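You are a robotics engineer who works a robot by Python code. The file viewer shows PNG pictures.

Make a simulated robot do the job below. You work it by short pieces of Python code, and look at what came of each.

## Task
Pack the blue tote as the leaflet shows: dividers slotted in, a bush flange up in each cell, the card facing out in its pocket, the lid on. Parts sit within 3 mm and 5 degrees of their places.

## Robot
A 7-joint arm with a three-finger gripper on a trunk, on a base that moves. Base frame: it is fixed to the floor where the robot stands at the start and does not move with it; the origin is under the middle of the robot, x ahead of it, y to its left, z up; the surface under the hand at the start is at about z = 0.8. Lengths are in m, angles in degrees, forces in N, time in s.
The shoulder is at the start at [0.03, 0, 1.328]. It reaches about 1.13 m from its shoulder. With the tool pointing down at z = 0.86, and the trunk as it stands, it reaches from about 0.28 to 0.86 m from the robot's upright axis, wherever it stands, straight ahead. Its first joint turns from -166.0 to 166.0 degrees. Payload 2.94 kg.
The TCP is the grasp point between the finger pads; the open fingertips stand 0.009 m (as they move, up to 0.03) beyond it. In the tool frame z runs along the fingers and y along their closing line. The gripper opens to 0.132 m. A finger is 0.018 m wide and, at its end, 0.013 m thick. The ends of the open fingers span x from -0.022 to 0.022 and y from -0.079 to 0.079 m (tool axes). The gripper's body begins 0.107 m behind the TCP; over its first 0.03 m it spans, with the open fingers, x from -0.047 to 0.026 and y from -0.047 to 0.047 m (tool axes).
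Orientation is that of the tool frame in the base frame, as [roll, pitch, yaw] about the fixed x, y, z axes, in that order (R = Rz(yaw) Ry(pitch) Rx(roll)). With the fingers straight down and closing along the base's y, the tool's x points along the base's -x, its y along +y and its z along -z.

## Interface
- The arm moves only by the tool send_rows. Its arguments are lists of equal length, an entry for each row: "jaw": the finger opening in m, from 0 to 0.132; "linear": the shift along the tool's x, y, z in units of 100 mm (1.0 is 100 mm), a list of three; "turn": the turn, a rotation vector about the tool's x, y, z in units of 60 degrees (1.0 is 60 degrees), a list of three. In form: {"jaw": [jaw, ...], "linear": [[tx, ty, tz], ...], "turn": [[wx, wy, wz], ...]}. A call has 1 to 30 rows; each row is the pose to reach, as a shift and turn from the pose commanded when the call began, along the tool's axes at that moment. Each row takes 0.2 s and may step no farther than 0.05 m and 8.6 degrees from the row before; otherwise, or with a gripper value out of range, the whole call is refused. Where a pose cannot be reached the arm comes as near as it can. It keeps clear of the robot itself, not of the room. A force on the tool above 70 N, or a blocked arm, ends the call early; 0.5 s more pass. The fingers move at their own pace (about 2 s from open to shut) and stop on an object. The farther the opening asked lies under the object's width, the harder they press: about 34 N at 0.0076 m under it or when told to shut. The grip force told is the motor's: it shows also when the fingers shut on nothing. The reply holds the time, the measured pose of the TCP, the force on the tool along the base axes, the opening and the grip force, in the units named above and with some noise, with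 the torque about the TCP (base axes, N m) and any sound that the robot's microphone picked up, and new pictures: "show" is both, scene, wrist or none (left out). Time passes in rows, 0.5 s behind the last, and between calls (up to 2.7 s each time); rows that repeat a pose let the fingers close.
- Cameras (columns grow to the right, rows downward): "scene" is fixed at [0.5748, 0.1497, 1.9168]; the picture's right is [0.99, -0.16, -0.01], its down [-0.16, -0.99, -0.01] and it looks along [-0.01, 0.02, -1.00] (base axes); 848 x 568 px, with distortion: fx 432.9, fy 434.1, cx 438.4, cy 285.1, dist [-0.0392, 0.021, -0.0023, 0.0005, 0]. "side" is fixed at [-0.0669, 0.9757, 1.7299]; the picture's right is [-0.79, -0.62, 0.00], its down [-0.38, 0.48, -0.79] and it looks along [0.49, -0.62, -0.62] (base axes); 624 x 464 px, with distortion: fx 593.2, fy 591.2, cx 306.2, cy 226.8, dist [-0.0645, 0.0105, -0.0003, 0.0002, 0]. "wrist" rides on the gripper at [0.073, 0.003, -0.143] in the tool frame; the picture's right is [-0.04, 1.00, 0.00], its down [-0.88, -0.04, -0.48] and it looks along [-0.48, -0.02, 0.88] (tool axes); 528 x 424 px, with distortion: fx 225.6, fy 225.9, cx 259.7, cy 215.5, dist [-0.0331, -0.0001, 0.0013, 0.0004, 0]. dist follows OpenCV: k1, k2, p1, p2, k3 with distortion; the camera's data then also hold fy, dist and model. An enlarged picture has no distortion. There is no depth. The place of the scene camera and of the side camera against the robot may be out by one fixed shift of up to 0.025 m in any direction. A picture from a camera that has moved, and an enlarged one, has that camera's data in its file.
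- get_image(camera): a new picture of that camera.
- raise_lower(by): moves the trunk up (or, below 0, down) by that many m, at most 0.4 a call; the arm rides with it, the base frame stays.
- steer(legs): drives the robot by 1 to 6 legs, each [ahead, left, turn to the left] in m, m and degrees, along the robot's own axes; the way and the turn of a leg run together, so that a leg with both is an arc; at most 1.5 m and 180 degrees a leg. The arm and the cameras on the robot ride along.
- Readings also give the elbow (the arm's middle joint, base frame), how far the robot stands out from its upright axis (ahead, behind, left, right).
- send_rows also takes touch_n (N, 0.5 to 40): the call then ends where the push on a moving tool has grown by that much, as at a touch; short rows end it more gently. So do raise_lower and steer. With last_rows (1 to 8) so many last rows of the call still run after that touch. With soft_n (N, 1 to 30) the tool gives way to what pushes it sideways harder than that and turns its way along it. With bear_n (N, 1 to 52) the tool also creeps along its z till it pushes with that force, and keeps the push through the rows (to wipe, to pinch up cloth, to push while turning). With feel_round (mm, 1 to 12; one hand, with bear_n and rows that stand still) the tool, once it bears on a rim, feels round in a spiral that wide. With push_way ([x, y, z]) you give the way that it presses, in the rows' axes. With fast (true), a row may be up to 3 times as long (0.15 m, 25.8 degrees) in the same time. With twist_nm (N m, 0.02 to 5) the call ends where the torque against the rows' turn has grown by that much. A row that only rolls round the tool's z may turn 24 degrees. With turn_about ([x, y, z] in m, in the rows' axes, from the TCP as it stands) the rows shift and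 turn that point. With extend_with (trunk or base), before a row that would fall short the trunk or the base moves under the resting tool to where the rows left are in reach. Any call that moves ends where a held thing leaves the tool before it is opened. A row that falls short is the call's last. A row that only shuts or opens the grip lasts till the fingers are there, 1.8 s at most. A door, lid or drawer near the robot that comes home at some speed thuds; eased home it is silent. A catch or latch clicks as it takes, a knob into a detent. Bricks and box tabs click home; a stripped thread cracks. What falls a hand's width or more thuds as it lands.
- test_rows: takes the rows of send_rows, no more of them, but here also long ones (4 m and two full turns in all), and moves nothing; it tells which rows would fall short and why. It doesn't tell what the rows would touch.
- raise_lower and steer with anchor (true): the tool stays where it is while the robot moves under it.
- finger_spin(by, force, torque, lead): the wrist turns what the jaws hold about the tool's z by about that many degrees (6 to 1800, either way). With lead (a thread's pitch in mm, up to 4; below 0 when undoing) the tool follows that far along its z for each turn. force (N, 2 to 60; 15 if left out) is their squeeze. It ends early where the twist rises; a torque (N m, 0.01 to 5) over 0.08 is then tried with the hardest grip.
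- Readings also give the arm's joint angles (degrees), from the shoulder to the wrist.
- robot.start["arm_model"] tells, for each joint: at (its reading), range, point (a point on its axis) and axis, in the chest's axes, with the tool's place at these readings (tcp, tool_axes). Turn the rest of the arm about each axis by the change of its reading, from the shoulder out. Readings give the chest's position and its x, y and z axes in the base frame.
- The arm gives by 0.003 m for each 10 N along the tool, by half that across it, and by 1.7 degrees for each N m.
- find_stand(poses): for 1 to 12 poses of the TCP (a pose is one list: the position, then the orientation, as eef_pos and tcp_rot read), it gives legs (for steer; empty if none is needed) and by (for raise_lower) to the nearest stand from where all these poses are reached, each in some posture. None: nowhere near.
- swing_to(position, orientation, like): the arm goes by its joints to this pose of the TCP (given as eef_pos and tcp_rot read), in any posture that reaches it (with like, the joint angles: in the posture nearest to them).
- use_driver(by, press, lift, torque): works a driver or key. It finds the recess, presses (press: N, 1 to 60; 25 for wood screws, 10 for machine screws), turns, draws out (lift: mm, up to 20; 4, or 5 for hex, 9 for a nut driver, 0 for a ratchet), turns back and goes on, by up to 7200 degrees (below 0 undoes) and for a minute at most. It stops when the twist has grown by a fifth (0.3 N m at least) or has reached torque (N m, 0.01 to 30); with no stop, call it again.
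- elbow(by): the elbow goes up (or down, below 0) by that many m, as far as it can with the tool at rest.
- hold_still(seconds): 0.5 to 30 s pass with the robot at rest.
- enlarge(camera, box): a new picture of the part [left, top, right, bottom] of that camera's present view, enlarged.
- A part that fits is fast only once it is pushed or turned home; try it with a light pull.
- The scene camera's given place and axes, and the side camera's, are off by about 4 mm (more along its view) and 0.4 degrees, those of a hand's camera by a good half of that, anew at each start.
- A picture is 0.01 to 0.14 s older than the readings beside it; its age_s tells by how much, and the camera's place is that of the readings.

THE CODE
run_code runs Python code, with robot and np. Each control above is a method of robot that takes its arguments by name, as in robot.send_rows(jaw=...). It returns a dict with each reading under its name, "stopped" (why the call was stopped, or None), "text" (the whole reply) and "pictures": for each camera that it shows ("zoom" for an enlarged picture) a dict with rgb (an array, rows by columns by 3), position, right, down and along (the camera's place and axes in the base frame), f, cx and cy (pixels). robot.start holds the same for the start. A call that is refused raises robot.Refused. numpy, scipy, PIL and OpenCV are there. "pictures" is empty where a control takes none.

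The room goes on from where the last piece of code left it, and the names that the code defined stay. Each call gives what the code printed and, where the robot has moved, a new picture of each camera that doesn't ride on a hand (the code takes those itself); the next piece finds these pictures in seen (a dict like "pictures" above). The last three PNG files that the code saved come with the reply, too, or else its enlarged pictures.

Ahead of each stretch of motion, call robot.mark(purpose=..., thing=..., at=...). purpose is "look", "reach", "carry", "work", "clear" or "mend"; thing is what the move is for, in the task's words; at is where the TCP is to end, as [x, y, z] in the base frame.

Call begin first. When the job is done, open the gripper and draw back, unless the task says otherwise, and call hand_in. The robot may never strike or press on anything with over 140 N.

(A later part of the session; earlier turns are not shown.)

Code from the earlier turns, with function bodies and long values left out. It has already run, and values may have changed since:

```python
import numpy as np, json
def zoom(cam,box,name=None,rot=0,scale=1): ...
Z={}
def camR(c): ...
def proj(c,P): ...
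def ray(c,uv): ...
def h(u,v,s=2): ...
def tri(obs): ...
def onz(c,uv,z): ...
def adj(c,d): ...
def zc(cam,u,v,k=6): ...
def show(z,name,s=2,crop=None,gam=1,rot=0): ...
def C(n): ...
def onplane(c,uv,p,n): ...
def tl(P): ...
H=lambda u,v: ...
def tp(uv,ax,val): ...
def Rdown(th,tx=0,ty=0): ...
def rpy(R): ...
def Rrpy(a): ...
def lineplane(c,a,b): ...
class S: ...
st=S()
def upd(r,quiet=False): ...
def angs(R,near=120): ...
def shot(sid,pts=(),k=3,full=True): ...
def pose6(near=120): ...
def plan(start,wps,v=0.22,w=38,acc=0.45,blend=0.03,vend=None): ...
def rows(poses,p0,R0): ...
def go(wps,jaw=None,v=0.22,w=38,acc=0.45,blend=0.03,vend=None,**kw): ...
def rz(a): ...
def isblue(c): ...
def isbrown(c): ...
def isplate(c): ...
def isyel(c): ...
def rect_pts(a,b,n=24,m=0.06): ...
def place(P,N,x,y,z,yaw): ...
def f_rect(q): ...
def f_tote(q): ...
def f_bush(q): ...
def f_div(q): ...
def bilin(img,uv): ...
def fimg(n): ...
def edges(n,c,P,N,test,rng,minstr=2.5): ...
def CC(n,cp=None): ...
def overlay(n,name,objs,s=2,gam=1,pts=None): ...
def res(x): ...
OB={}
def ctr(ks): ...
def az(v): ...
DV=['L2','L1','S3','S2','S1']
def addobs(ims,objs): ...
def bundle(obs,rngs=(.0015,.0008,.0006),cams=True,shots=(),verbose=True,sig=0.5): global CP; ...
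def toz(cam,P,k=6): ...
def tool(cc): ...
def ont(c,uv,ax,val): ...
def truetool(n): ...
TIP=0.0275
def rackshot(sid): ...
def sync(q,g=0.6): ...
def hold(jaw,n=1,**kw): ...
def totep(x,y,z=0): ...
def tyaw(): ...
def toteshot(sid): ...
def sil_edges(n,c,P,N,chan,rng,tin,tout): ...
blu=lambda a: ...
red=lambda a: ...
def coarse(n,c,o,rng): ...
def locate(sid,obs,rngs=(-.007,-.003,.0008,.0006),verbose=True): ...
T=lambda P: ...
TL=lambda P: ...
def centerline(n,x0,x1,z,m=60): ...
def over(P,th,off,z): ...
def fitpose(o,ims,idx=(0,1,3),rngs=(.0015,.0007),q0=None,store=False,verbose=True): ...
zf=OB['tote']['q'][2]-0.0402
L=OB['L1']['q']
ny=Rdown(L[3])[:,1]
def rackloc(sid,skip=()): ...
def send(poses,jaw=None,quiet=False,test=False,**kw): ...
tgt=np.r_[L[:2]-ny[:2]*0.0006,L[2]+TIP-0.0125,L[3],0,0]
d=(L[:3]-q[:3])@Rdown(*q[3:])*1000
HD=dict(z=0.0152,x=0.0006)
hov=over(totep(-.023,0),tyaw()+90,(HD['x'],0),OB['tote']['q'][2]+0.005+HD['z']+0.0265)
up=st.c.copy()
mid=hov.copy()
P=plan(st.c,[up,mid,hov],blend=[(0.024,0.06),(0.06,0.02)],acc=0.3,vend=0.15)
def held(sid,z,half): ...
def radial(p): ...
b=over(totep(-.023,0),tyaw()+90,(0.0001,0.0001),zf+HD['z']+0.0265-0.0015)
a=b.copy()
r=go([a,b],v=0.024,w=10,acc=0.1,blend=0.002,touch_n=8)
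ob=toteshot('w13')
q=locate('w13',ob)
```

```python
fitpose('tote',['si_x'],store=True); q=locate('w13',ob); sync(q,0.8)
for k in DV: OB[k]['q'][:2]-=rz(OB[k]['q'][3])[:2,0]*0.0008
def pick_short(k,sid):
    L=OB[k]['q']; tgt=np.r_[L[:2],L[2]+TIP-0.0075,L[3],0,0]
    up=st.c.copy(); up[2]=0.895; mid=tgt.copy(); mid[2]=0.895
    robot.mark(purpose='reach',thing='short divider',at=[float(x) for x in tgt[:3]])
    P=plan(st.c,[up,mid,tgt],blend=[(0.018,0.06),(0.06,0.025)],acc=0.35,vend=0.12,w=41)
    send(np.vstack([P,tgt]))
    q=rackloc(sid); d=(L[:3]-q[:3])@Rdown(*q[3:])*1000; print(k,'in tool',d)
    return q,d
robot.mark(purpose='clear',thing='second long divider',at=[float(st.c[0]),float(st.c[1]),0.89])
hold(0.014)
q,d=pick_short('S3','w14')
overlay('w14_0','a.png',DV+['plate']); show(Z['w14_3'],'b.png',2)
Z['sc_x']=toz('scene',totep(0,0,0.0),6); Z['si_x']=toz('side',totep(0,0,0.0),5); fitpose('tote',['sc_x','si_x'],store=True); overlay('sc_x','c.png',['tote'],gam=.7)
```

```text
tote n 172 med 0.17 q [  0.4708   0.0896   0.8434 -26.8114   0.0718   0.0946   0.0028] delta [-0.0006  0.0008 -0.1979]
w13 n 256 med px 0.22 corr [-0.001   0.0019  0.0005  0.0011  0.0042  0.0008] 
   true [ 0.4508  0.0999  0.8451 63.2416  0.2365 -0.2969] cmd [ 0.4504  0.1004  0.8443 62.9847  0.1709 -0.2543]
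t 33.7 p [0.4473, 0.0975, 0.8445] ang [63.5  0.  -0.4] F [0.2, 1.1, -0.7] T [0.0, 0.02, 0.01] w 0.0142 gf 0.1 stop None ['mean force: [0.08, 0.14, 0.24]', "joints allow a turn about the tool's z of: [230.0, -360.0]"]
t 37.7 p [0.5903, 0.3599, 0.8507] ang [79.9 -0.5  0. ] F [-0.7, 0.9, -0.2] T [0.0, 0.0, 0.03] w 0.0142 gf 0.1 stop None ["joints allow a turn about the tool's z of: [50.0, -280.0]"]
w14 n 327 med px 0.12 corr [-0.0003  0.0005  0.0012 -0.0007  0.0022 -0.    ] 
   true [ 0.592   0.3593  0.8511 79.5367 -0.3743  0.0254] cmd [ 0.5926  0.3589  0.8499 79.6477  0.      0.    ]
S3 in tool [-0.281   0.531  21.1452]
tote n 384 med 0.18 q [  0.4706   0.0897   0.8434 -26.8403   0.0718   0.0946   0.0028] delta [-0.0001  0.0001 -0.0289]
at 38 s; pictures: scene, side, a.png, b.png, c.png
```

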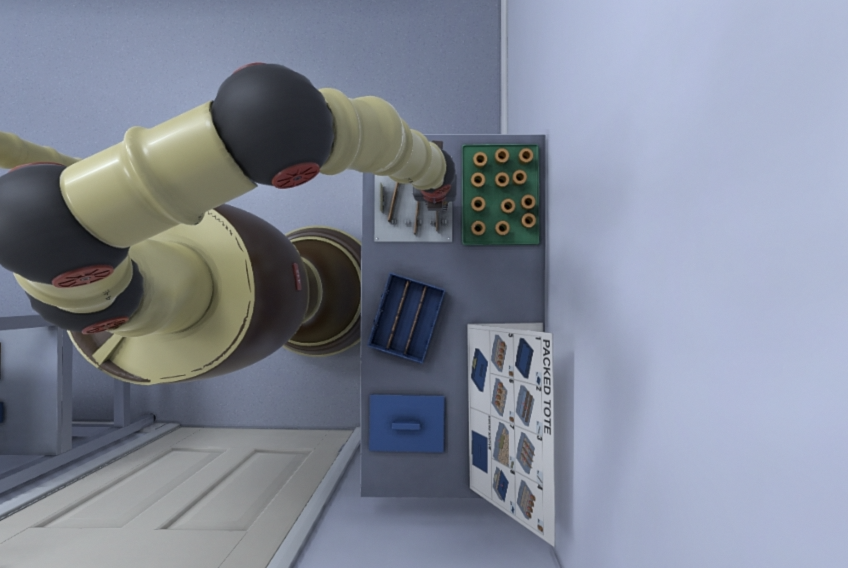

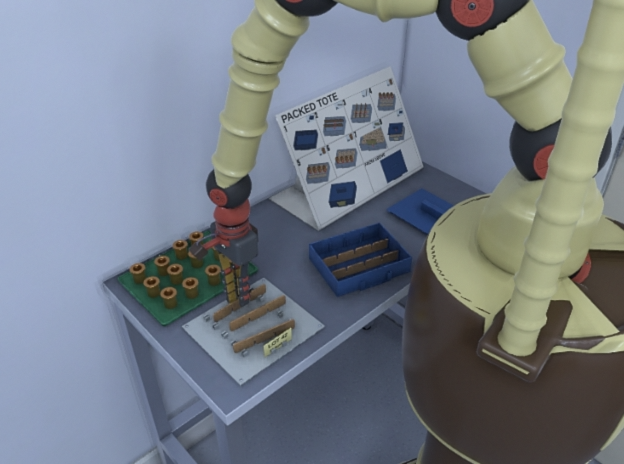

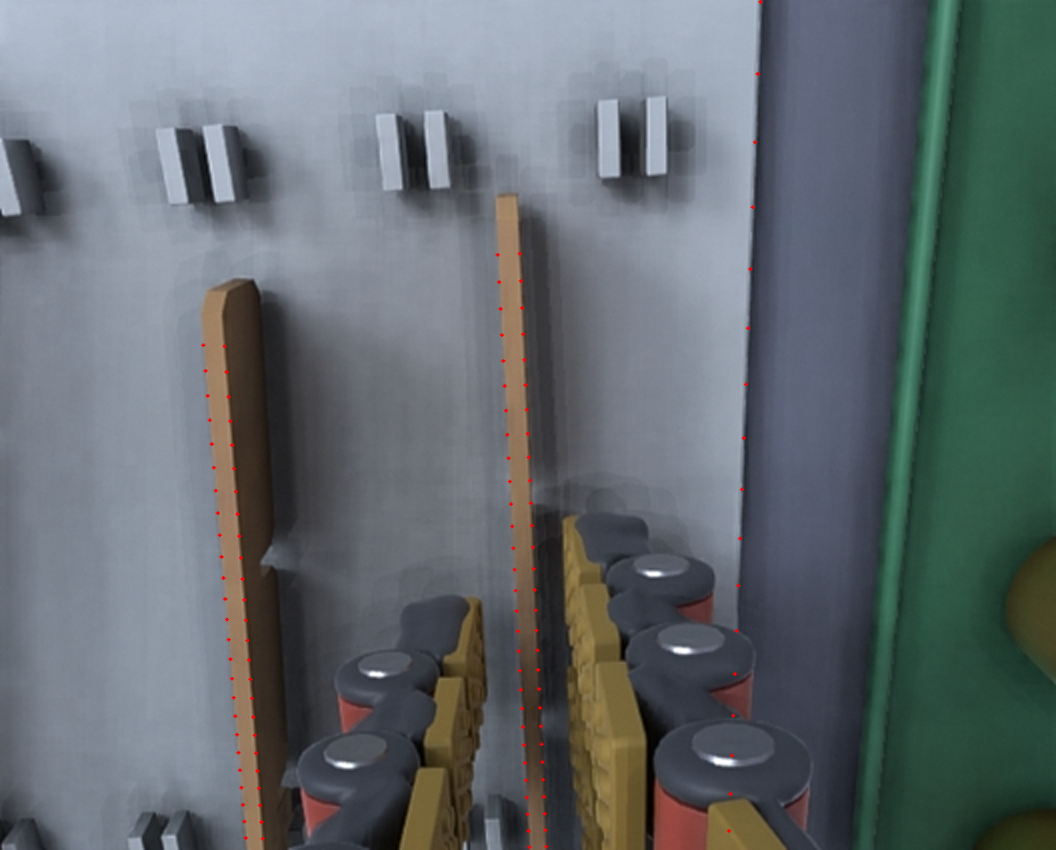

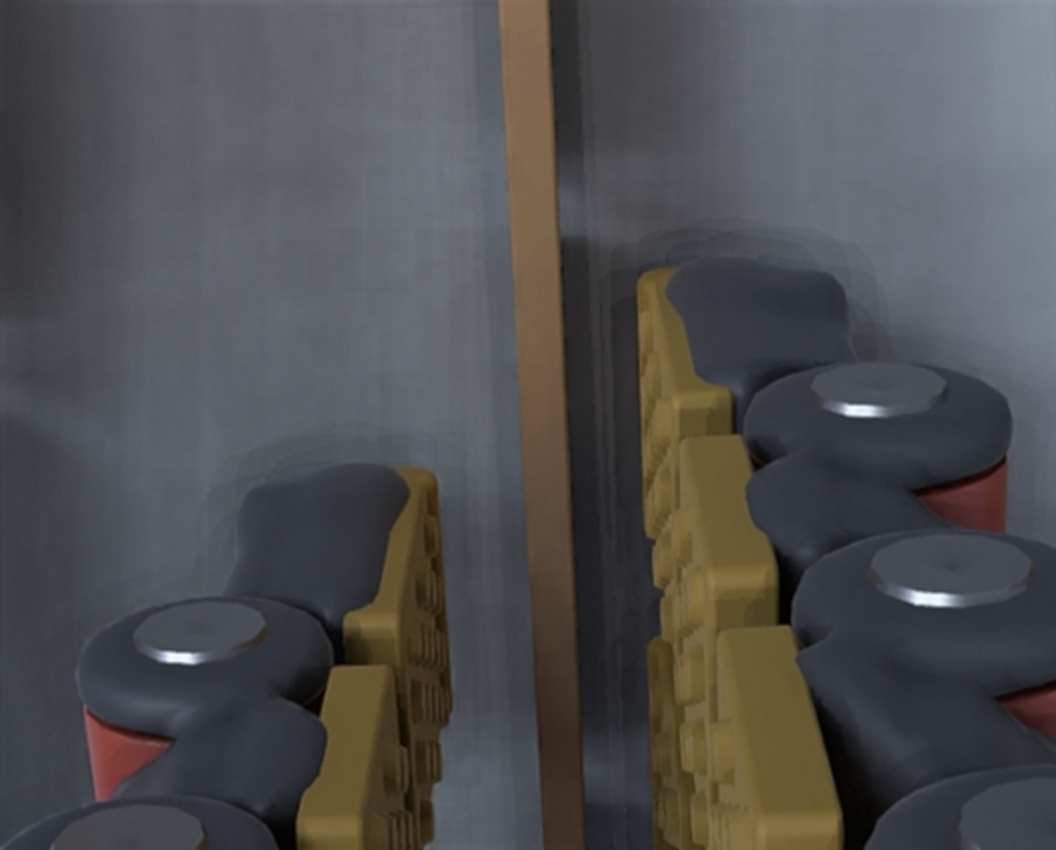

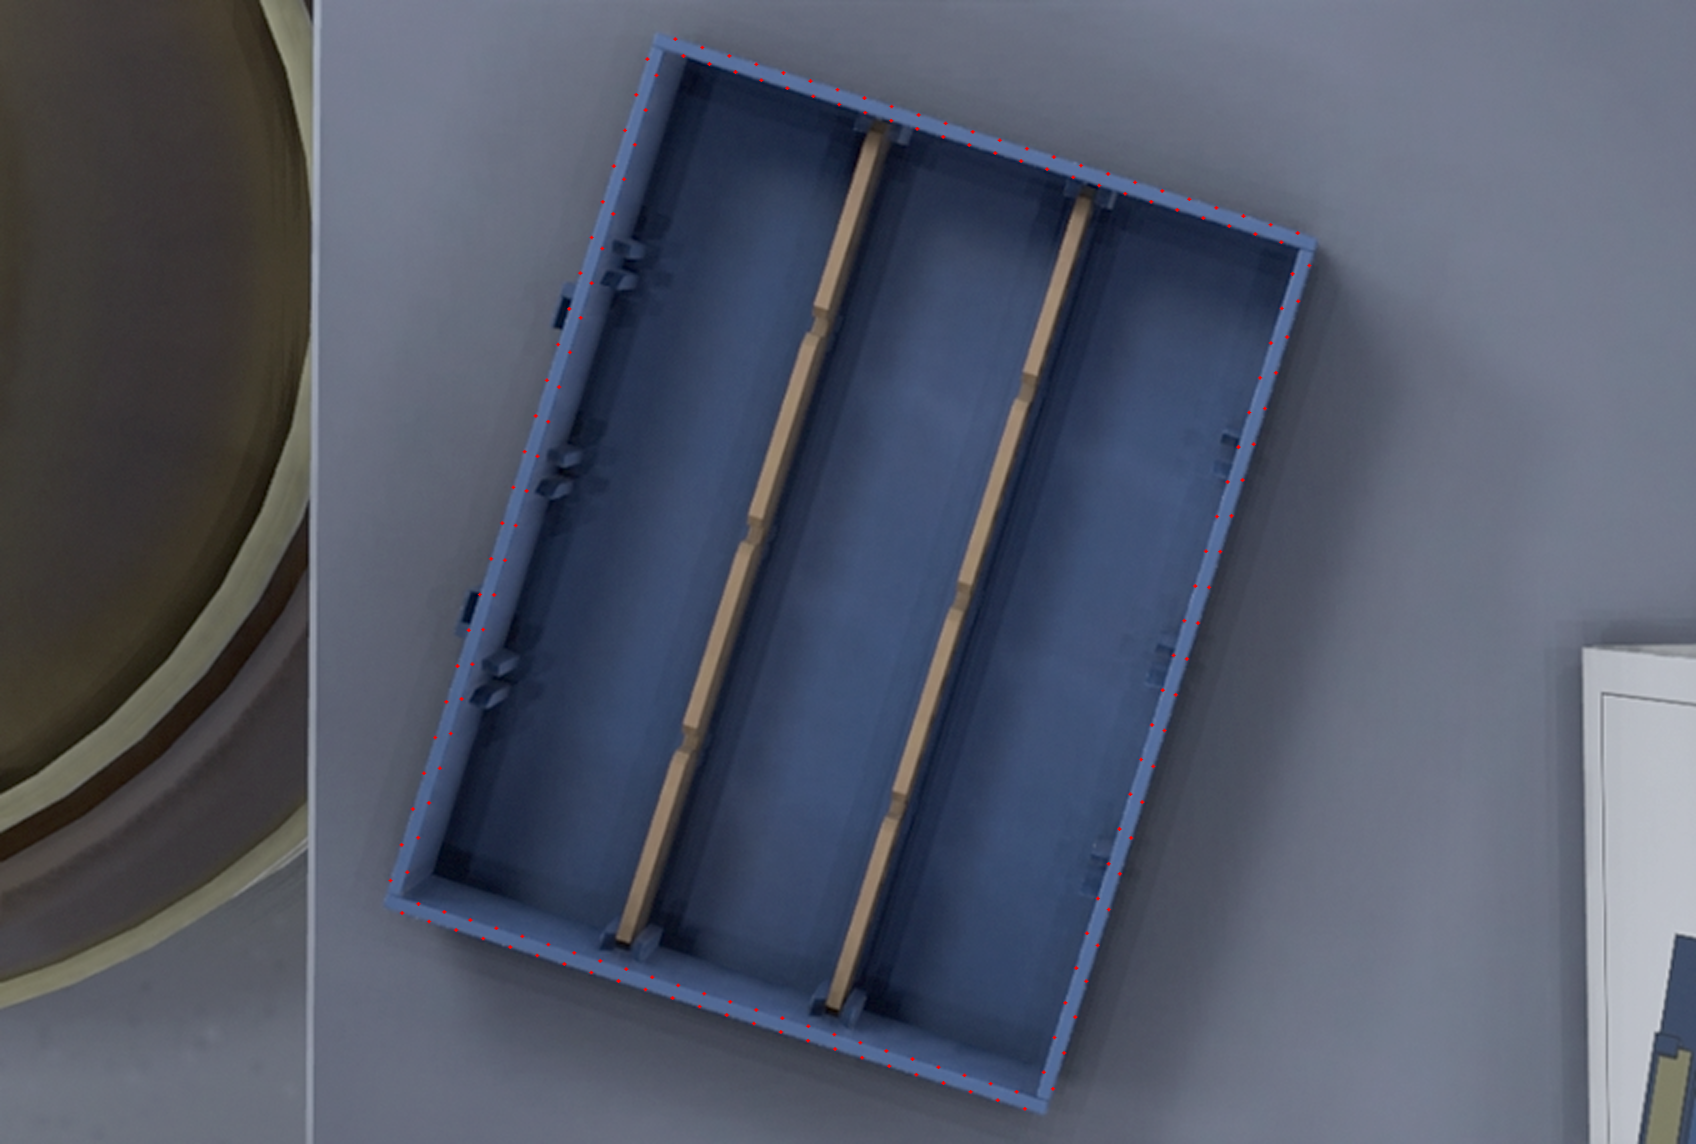

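```python
def grip_carry_short(k,q,sid,ys):
    sync(q,0.6); L=OB[k]['q']; tgt=np.r_[L[:2],L[2]+TIP-0.008,L[3],0,0]
    send(np.array([tgt,tgt]),0.0)
    if st.r['grip_force']<15: hold(0.0)
    q=rackloc(sid+'a',skip=[k]); d=(L[:3]-q[:3])@Rdown(*q[3:]); print(k,'in tool',d*1000)
    assert 0.001<st.r['grip_width']<0.0045 and st.r['grip_force']>15
    sync(q,0.6); DV.remove(k); HD.update(z=d[2],x=d[0],ys=ys)
    hov=over(totep(0,ys),tyaw()+180,(HD['x'],0),OB['tote']['q'][2]+0.005+HD['z']+0.0265)
    up=st.c.copy(); up[2]=0.91; mid=hov.copy(); mid[2]=0.917
    robot.mark(purpose='carry',thing='short divider',at=[float(x) for x in hov[:3]])
    P=plan(st.c,[up,mid,hov],blend=[(0.024,0.06),(0.06,0.02)],acc=0.3,vend=0.15,w=41)
    send(np.vstack([P,hov]))
    ob=toteshot(sid+'b'); q=locate(sid+'b',ob); print('tool in tote',TL(q[:3]))
    hd=held(sid+'b',HD['z']*1000,65.5); print(hd)
    return q,hd
q,hd=grip_carry_short('S3',q,'w15',-0.046)
show(Z['w15b_near'],'a.png',2,gam=.7); overlay('w15b_0','b.png',['tote']); Z['si_x']=toz('side',totep(0,0,0.01),5); overlay('si_x','c.png',['tote'],gam=.7)
```

```text
t 38.6 p [0.5902, 0.3576, 0.8487] ang [79.8 -0.4 -0.1] F [0.9, 0.1, 0.0] T [0.01, -0.01, 0.02] w 0.0028 gf 23.8 stop None ["joints allow a turn about the tool's z of: [50.0, -280.0]"]
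w15a n 284 med px 0.12 corr [-0.0006  0.0003  0.0011 -0.0016 -0.0002 -0.0008] 
   true [ 0.5915  0.3583  0.8493 79.5302 -0.3372 -0.0162] cmd [ 0.5926  0.3589  0.8494 79.6477  0.      0.    ]
S3 in tool [ 0.7707  0.8692 19.4154]
t 42.9 p [0.4485, 0.0451, 0.8943] ang [153.4   0.2   0.3] F [0.1, -0.1, -0.4] T [0.01, 0.02, -0.01] w 0.0028 gf 31.0 stop None ["joints allow a turn about the tool's z of: [170.0, -170.0]"]
w15b n 269 med px 0.23 corr [-0.0014  0.0002  0.0005  0.0004 -0.0057  0.0031] 
   true [  0.4485   0.0479   0.8943 153.1616   0.0597   0.067 ] cmd [  0.4506   0.0483   0.8943 153.1597   0.       0.    ]
tool in tote [ -0.8992 -47.2986  50.8555]
{'near': 69.2, 'y_near': 0.24, 'far': -65.31, 'y_far': 0.04}
at 43 s; pictures: scene, side, a.png, b.png, c.png
```

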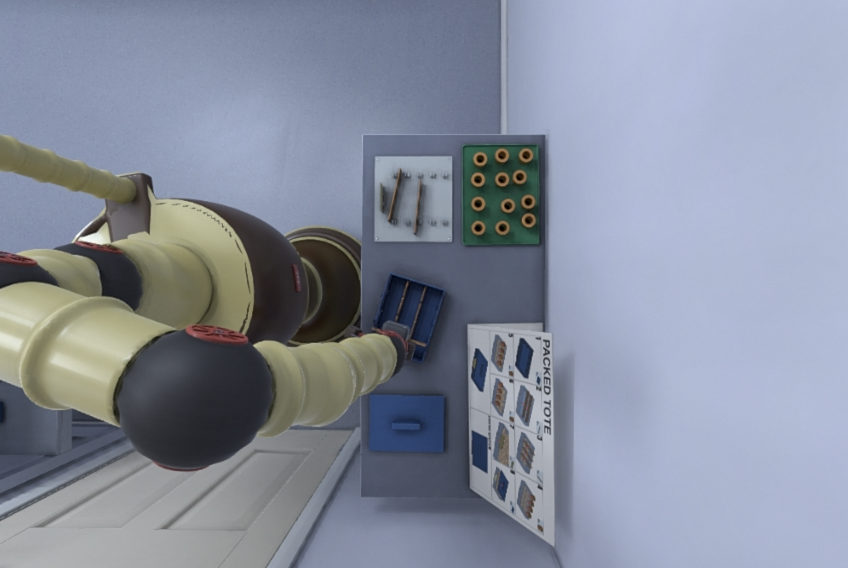

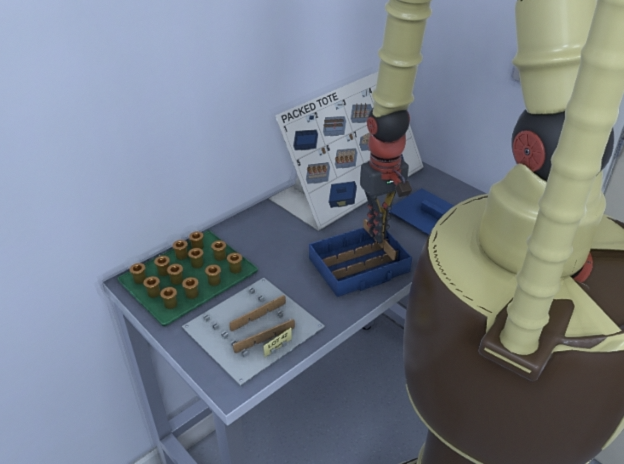

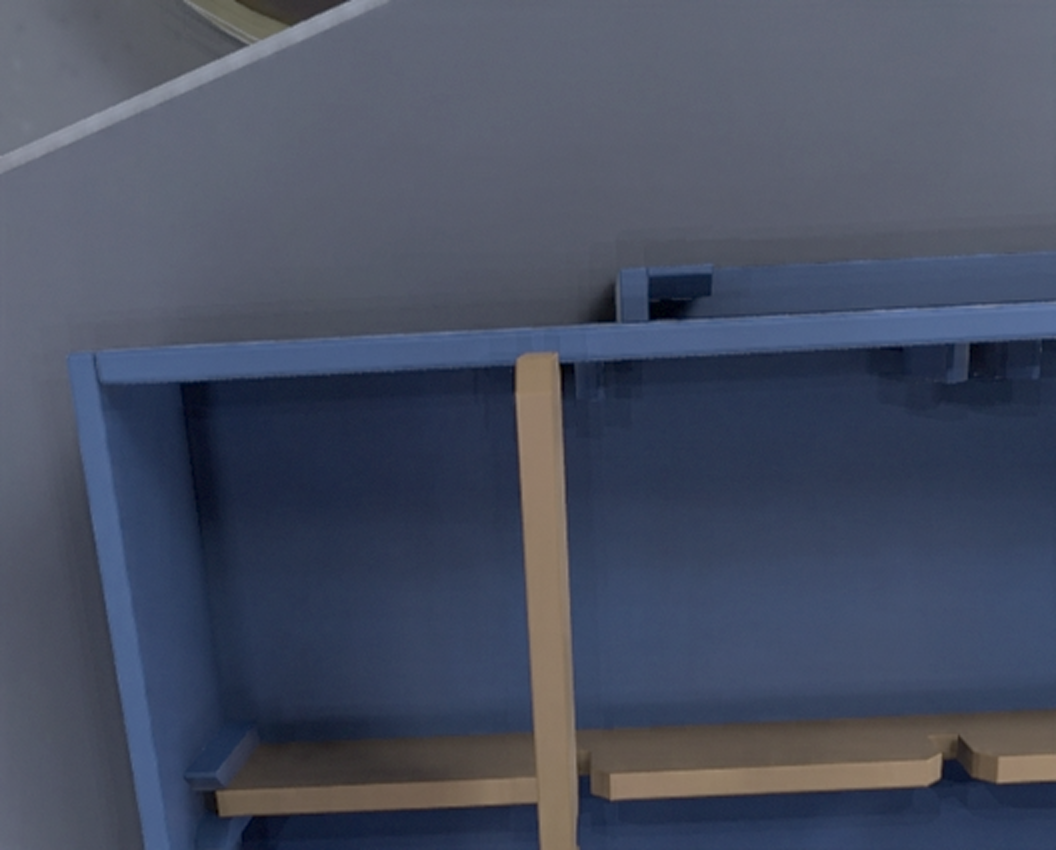

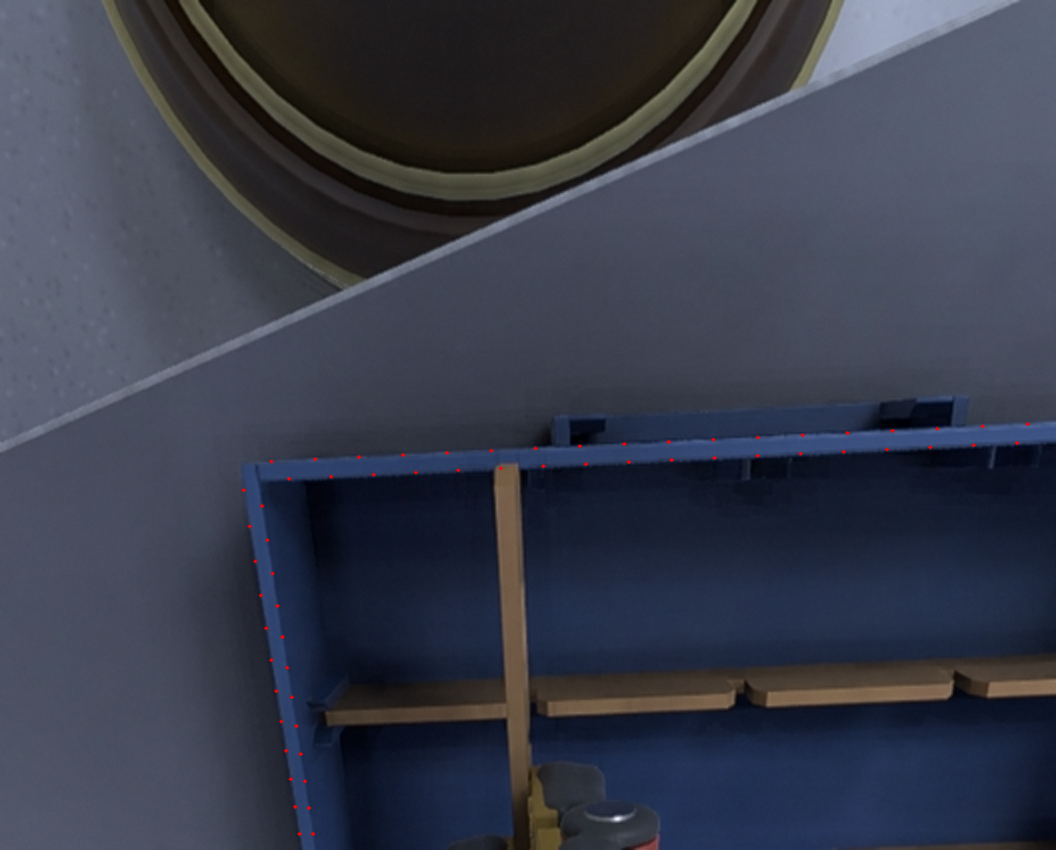

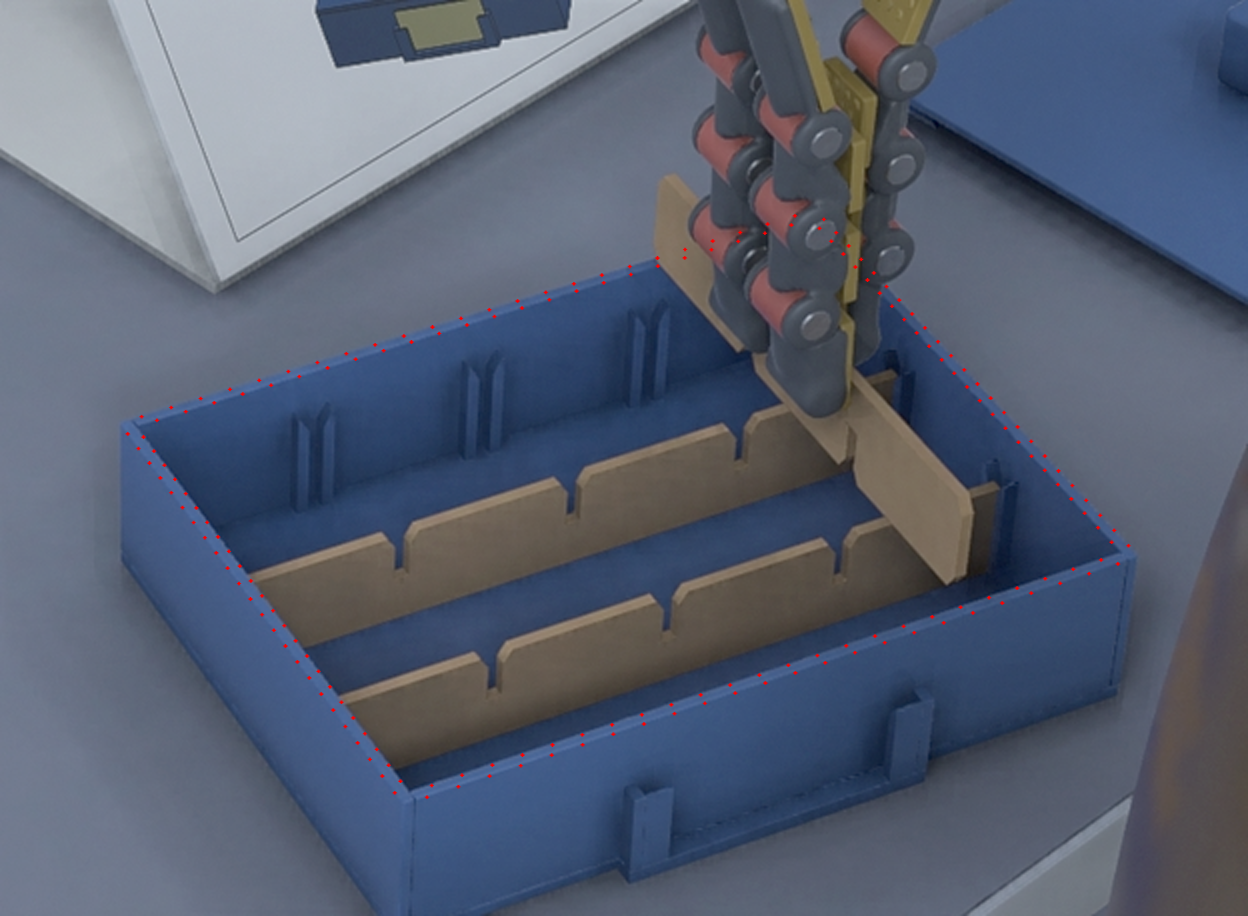

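```python
def insert_short(q,hd,sid):
    sync(q,0.9); xo=(0.8*(hd['near']-68.0)+0.2*(hd['far']+65.4))/1000; yo=(hd['y_near']+hd['y_far'])/2000
    b=over(totep(0,HD['ys']),tyaw()+180,(xo,yo),OB['tote']['q'][2]-0.0137+TIP+0.0005); b[:3]-=radial(b)*0.0002
    a=b.copy(); a[2]=st.c[2]-0.004
    robot.mark(purpose='carry',thing='short divider',at=[float(x) for x in b[:3]])
    r=go([a,b],v=0.024,w=10,acc=0.1,blend=0.002,touch_n=8)
    Z['si_x']=toz('side',totep(0,0,0.0),5); fitpose('tote',['si_x'],store=True)
    ob=toteshot(sid); q=locate(sid,ob); print('tool in tote',TL(q[:3]))
    return q
q=insert_short(q,hd,'w16')
Z['w16_near']=zc('wrist',254,110,4); show(Z['w16_near'],'b.png',2,gam=.7); overlay('si_x','c.png',['tote'],gam=.7)
```

```text
t 45.0 p [0.4513, 0.0454, 0.8582] ang [153.6   0.2  -0.1] F [-1.3, 0.6, 0.2] T [0.04, 0.0, 0.02] w 0.0028 gf 31.1 stop None ["joints allow a turn about the tool's z of: [330.0, -170.0]"]
tote n 170 med 0.14 q [  0.4716   0.0901   0.8434 -26.8064   0.0718   0.0946   0.0028] delta [0.001  0.0004 0.0339]
w16 n 243 med px 0.22 corr [-0.0014  0.0012  0.0012 -0.0023 -0.0037  0.0009] 
   true [  0.452    0.0488   0.858  153.1637   0.1032  -0.311 ] cmd [  0.4505   0.0482   0.8577 153.1597   0.       0.    ]
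tool in tote [  1.0805 -45.6431  14.6044]
at 45 s; pictures: scene, side, b.png, c.png
```

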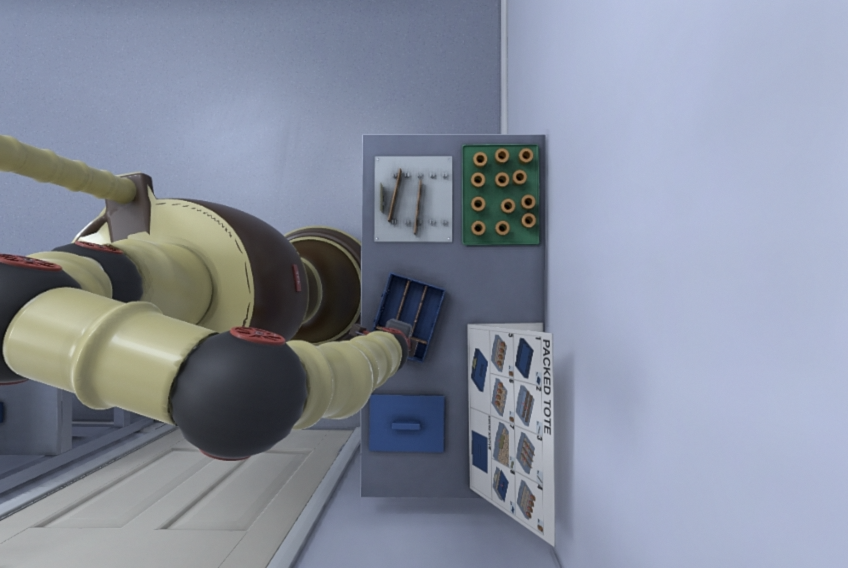

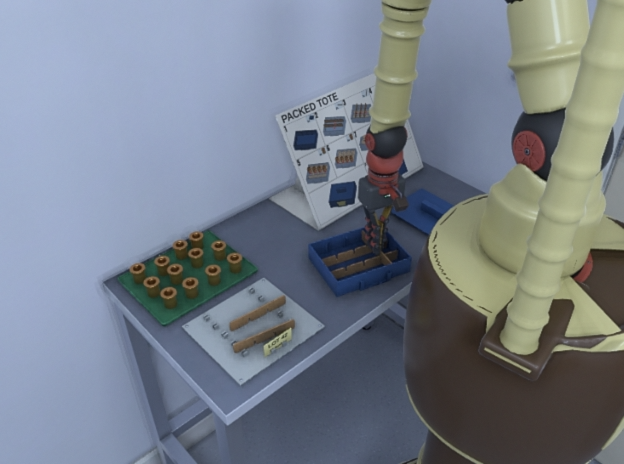

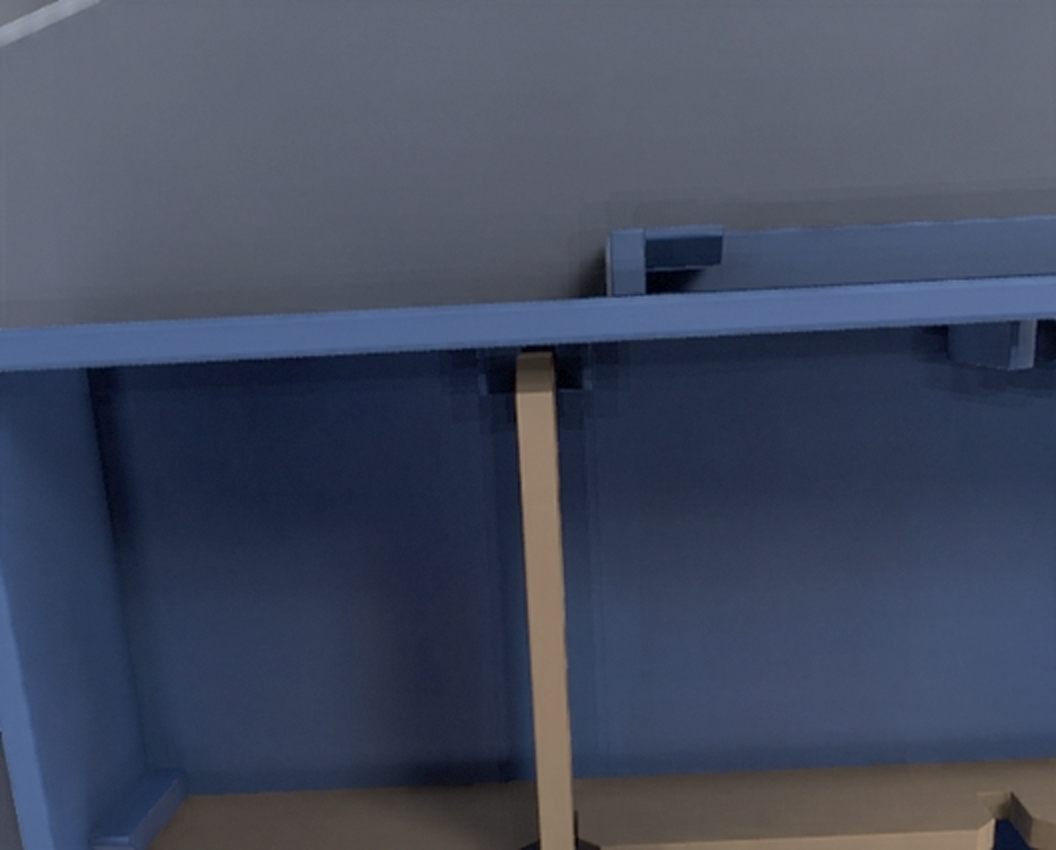

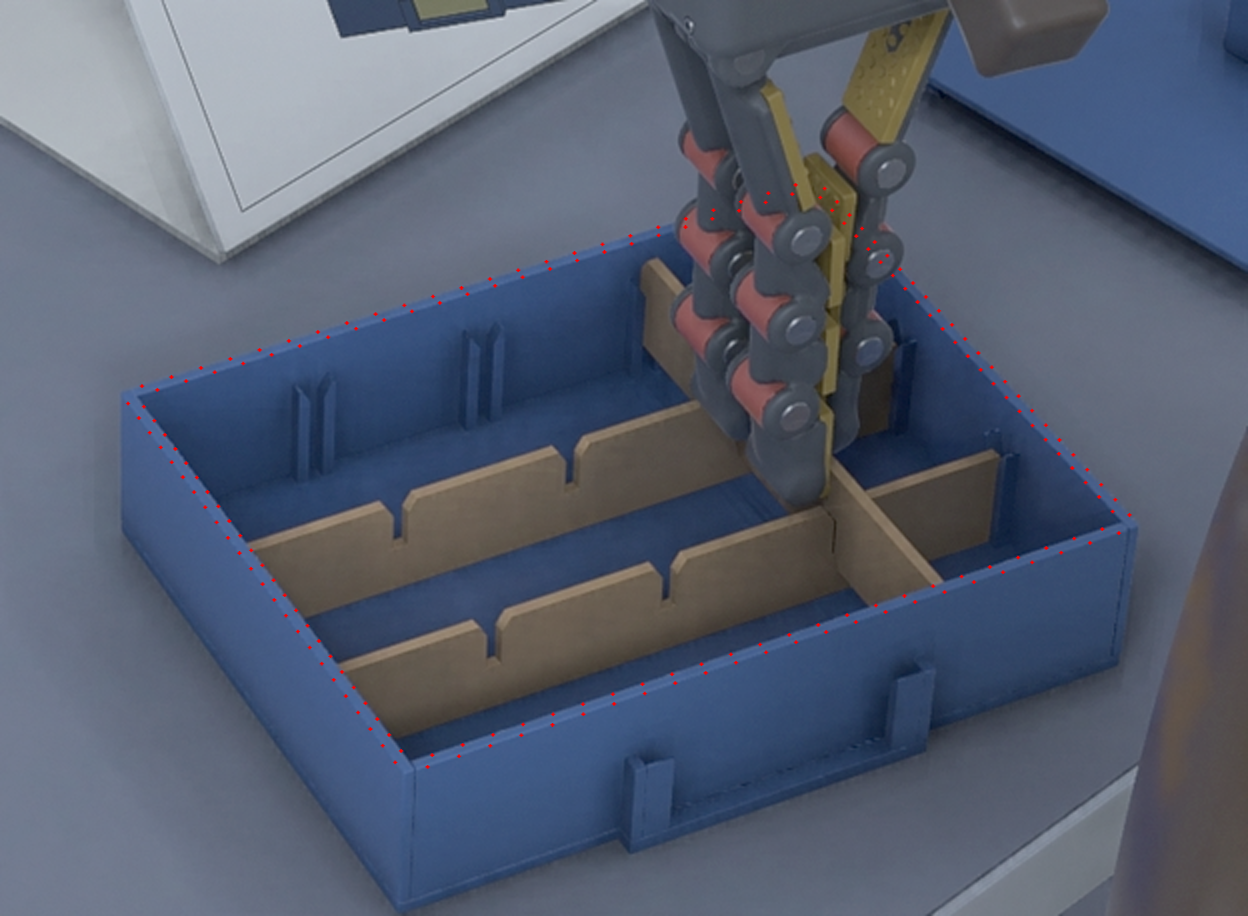

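```python
sync(q,0.5)
robot.mark(purpose='clear',thing='short divider',at=[float(x) for x in st.c[:3]])
hold(0.014)
Z['si_x']=toz('side',totep(0,-0.03,0.0),6)
def grid_pts():
    P=[]
    for x in(-.023,.023): P+=[totep(x+s*.0015,y,-.0137) for y in np.arange(-.085,.086,.006) for s in(1,-1)]
    for y in(-.046,0,.046): P+=[totep(x,y+s*.0015,-.0137) for x in np.arange(-.063,.064,.006) for s in(1,-1)]
    return P
overlay('si_x','c.png',[],gam=.7,pts=grid_pts())
```

```text
t 46.0 p [0.4516, 0.0458, 0.8582] ang [153.5   0.1  -0.1] F [-0.7, -1.8, 2.0] T [0.01, -0.02, -0.04] w 0.0138 gf 0.1 stop None ['mean force: [-0.04, -0.25, 1.17]', "joints allow a turn about the tool's z of: [330.0, -170.0]"]
at 46 s; pictures: scene, side, c.png
```

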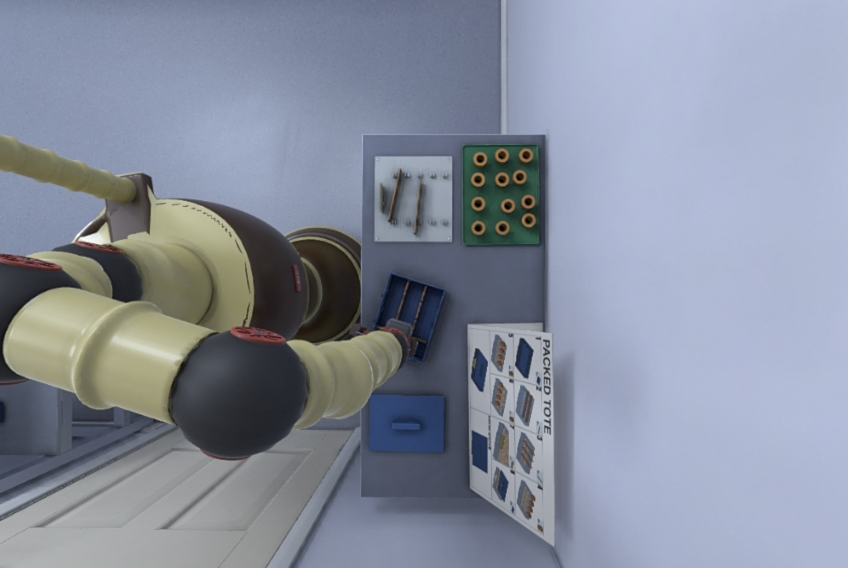

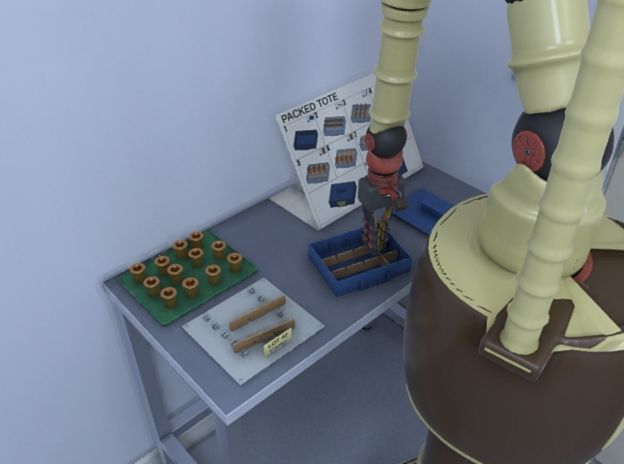

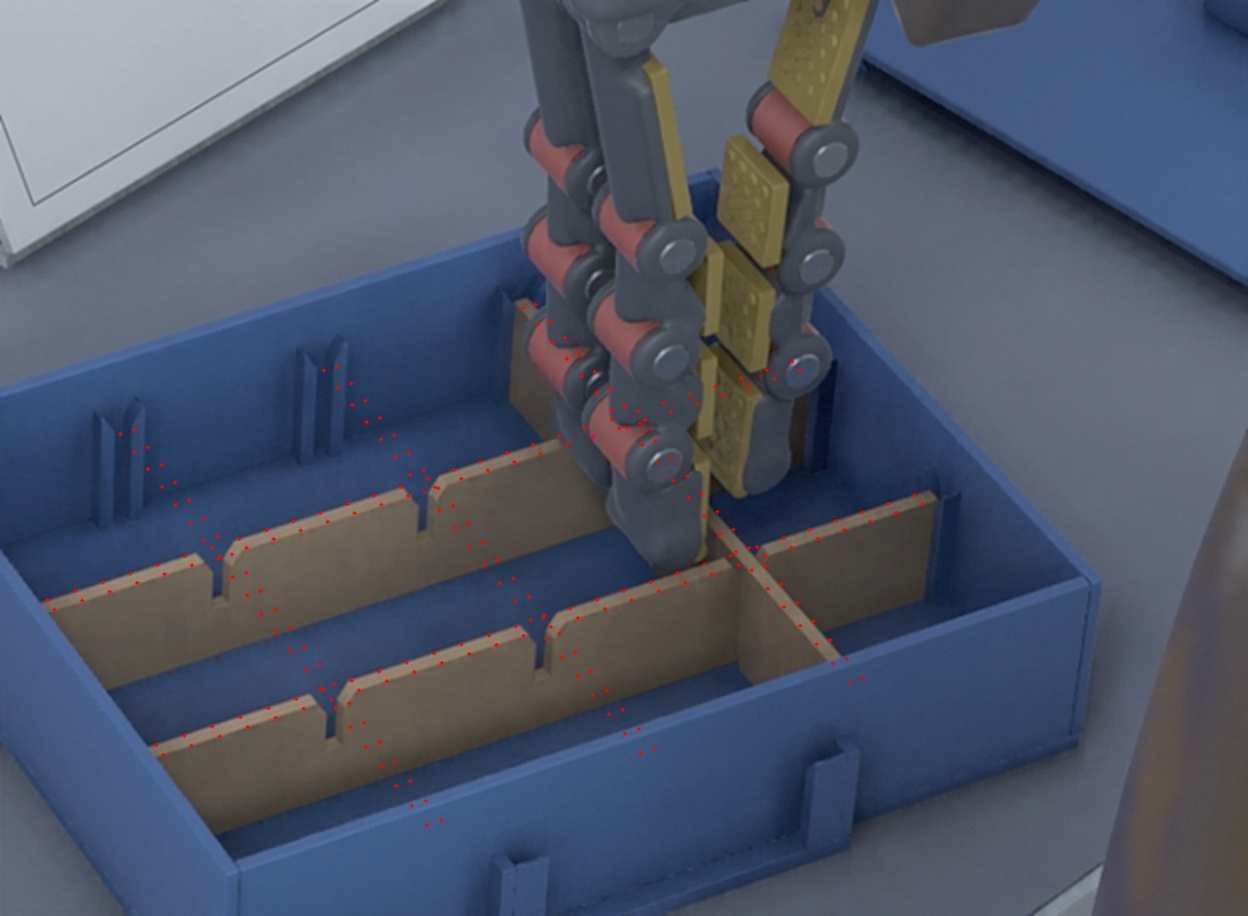

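```python
q,d=pick_short('S2','w17')
Z['sc_x']=toz('scene',totep(0,0,0.0),6); Z['si_x']=toz('side',totep(0,0,0.0),5); fitpose('tote',['sc_x','si_x'],store=True)
assert abs(d[1])<2.5 and abs(d[2]-20)<3
q,hd=grip_carry_short('S2',q,'w18',0.0)
show(Z['w18b_near'],'a.png',2,gam=.7); overlay('w18b_0','b.png',['tote']); overlay('sc_x','c.png',[],gam=.7,pts=grid_pts())
```

```text
t 50.4 p [0.5425, 0.3559, 0.8516] ang [74.9  0.4  0.3] F [-0.5, -0.1, 0.7] T [0.02, 0.0, 0.01] w 0.0138 gf 0.0 stop None ["joints allow a turn about the tool's z of: [50.0, -290.0]"]
w17 n 259 med px 0.09 corr [-0.0004  0.0018  0.0011 -0.002   0.0008  0.0026] 
   true [ 0.5439  0.3577  0.8518 74.502   0.4001  0.2135] cmd [ 0.5431  0.3581  0.8498 74.177   0.      0.    ]
S2 in tool [ 0.0456 -0.6672 21.9874]
tote n 384 med 0.18 q [  0.4715   0.0902   0.8434 -26.8217   0.0718   0.0946   0.0028] delta [-0.0001  0.0001 -0.0153]
t 51.2 p [0.5417, 0.357, 0.8493] ang [74.3 -0.1  0.3] F [0.4, -0.4, 0.3] T [-0.01, -0.03, 0.0] w 0.003 gf 4.8 stop None ["joints allow a turn about the tool's z of: [50.0, -290.0]"]
t 51.4 p [0.5416, 0.3571, 0.8494] ang [74.3 -0.1  0.3] F [0.4, 0.4, -0.7] T [0.02, 0.0, 0.01] w 0.0027 gf 22.8 stop None ['mean force: [-0.55, 0.29, -0.06]', "joints allow a turn about the tool's z of: [50.0, -290.0]"]
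w18a n 228 med px 0.08 corr [ 0.0008  0.0012  0.0008 -0.0006  0.0005  0.0006] 
   true [ 0.5437  0.3584  0.8497 73.9841 -0.0471  0.2018] cmd [ 0.5431  0.3581  0.8493 74.177   0.      0.    ]
S2 in tool [-0.5376 -0.5183 19.9081]
t 55.9 p [0.4705, 0.0883, 0.8949] ang [153.3   0.1  -0.3] F [-0.4, -1.4, 0.3] T [-0.01, -0.01, 0.01] w 0.0027 gf 30.8 stop None ["joints allow a turn about the tool's z of: [160.0, -180.0]"]
w18b n 343 med px 0.16 corr [-0.0011 -0.0012 -0.0006 -0.0004 -0.0052  0.0042] 
   true [  0.471    0.0907   0.8947 152.9854  -0.0645  -0.4463] cmd [  0.471    0.0904   0.8948 153.1783   0.       0.    ]
tool in tote [-0.6655  0.2591 51.2638]
{'near': 69.0, 'y_near': 0.03, 'far': -67.1, 'y_far': 0.0}
at 56 s; pictures: scene, side, a.png, b.png, c.png
```

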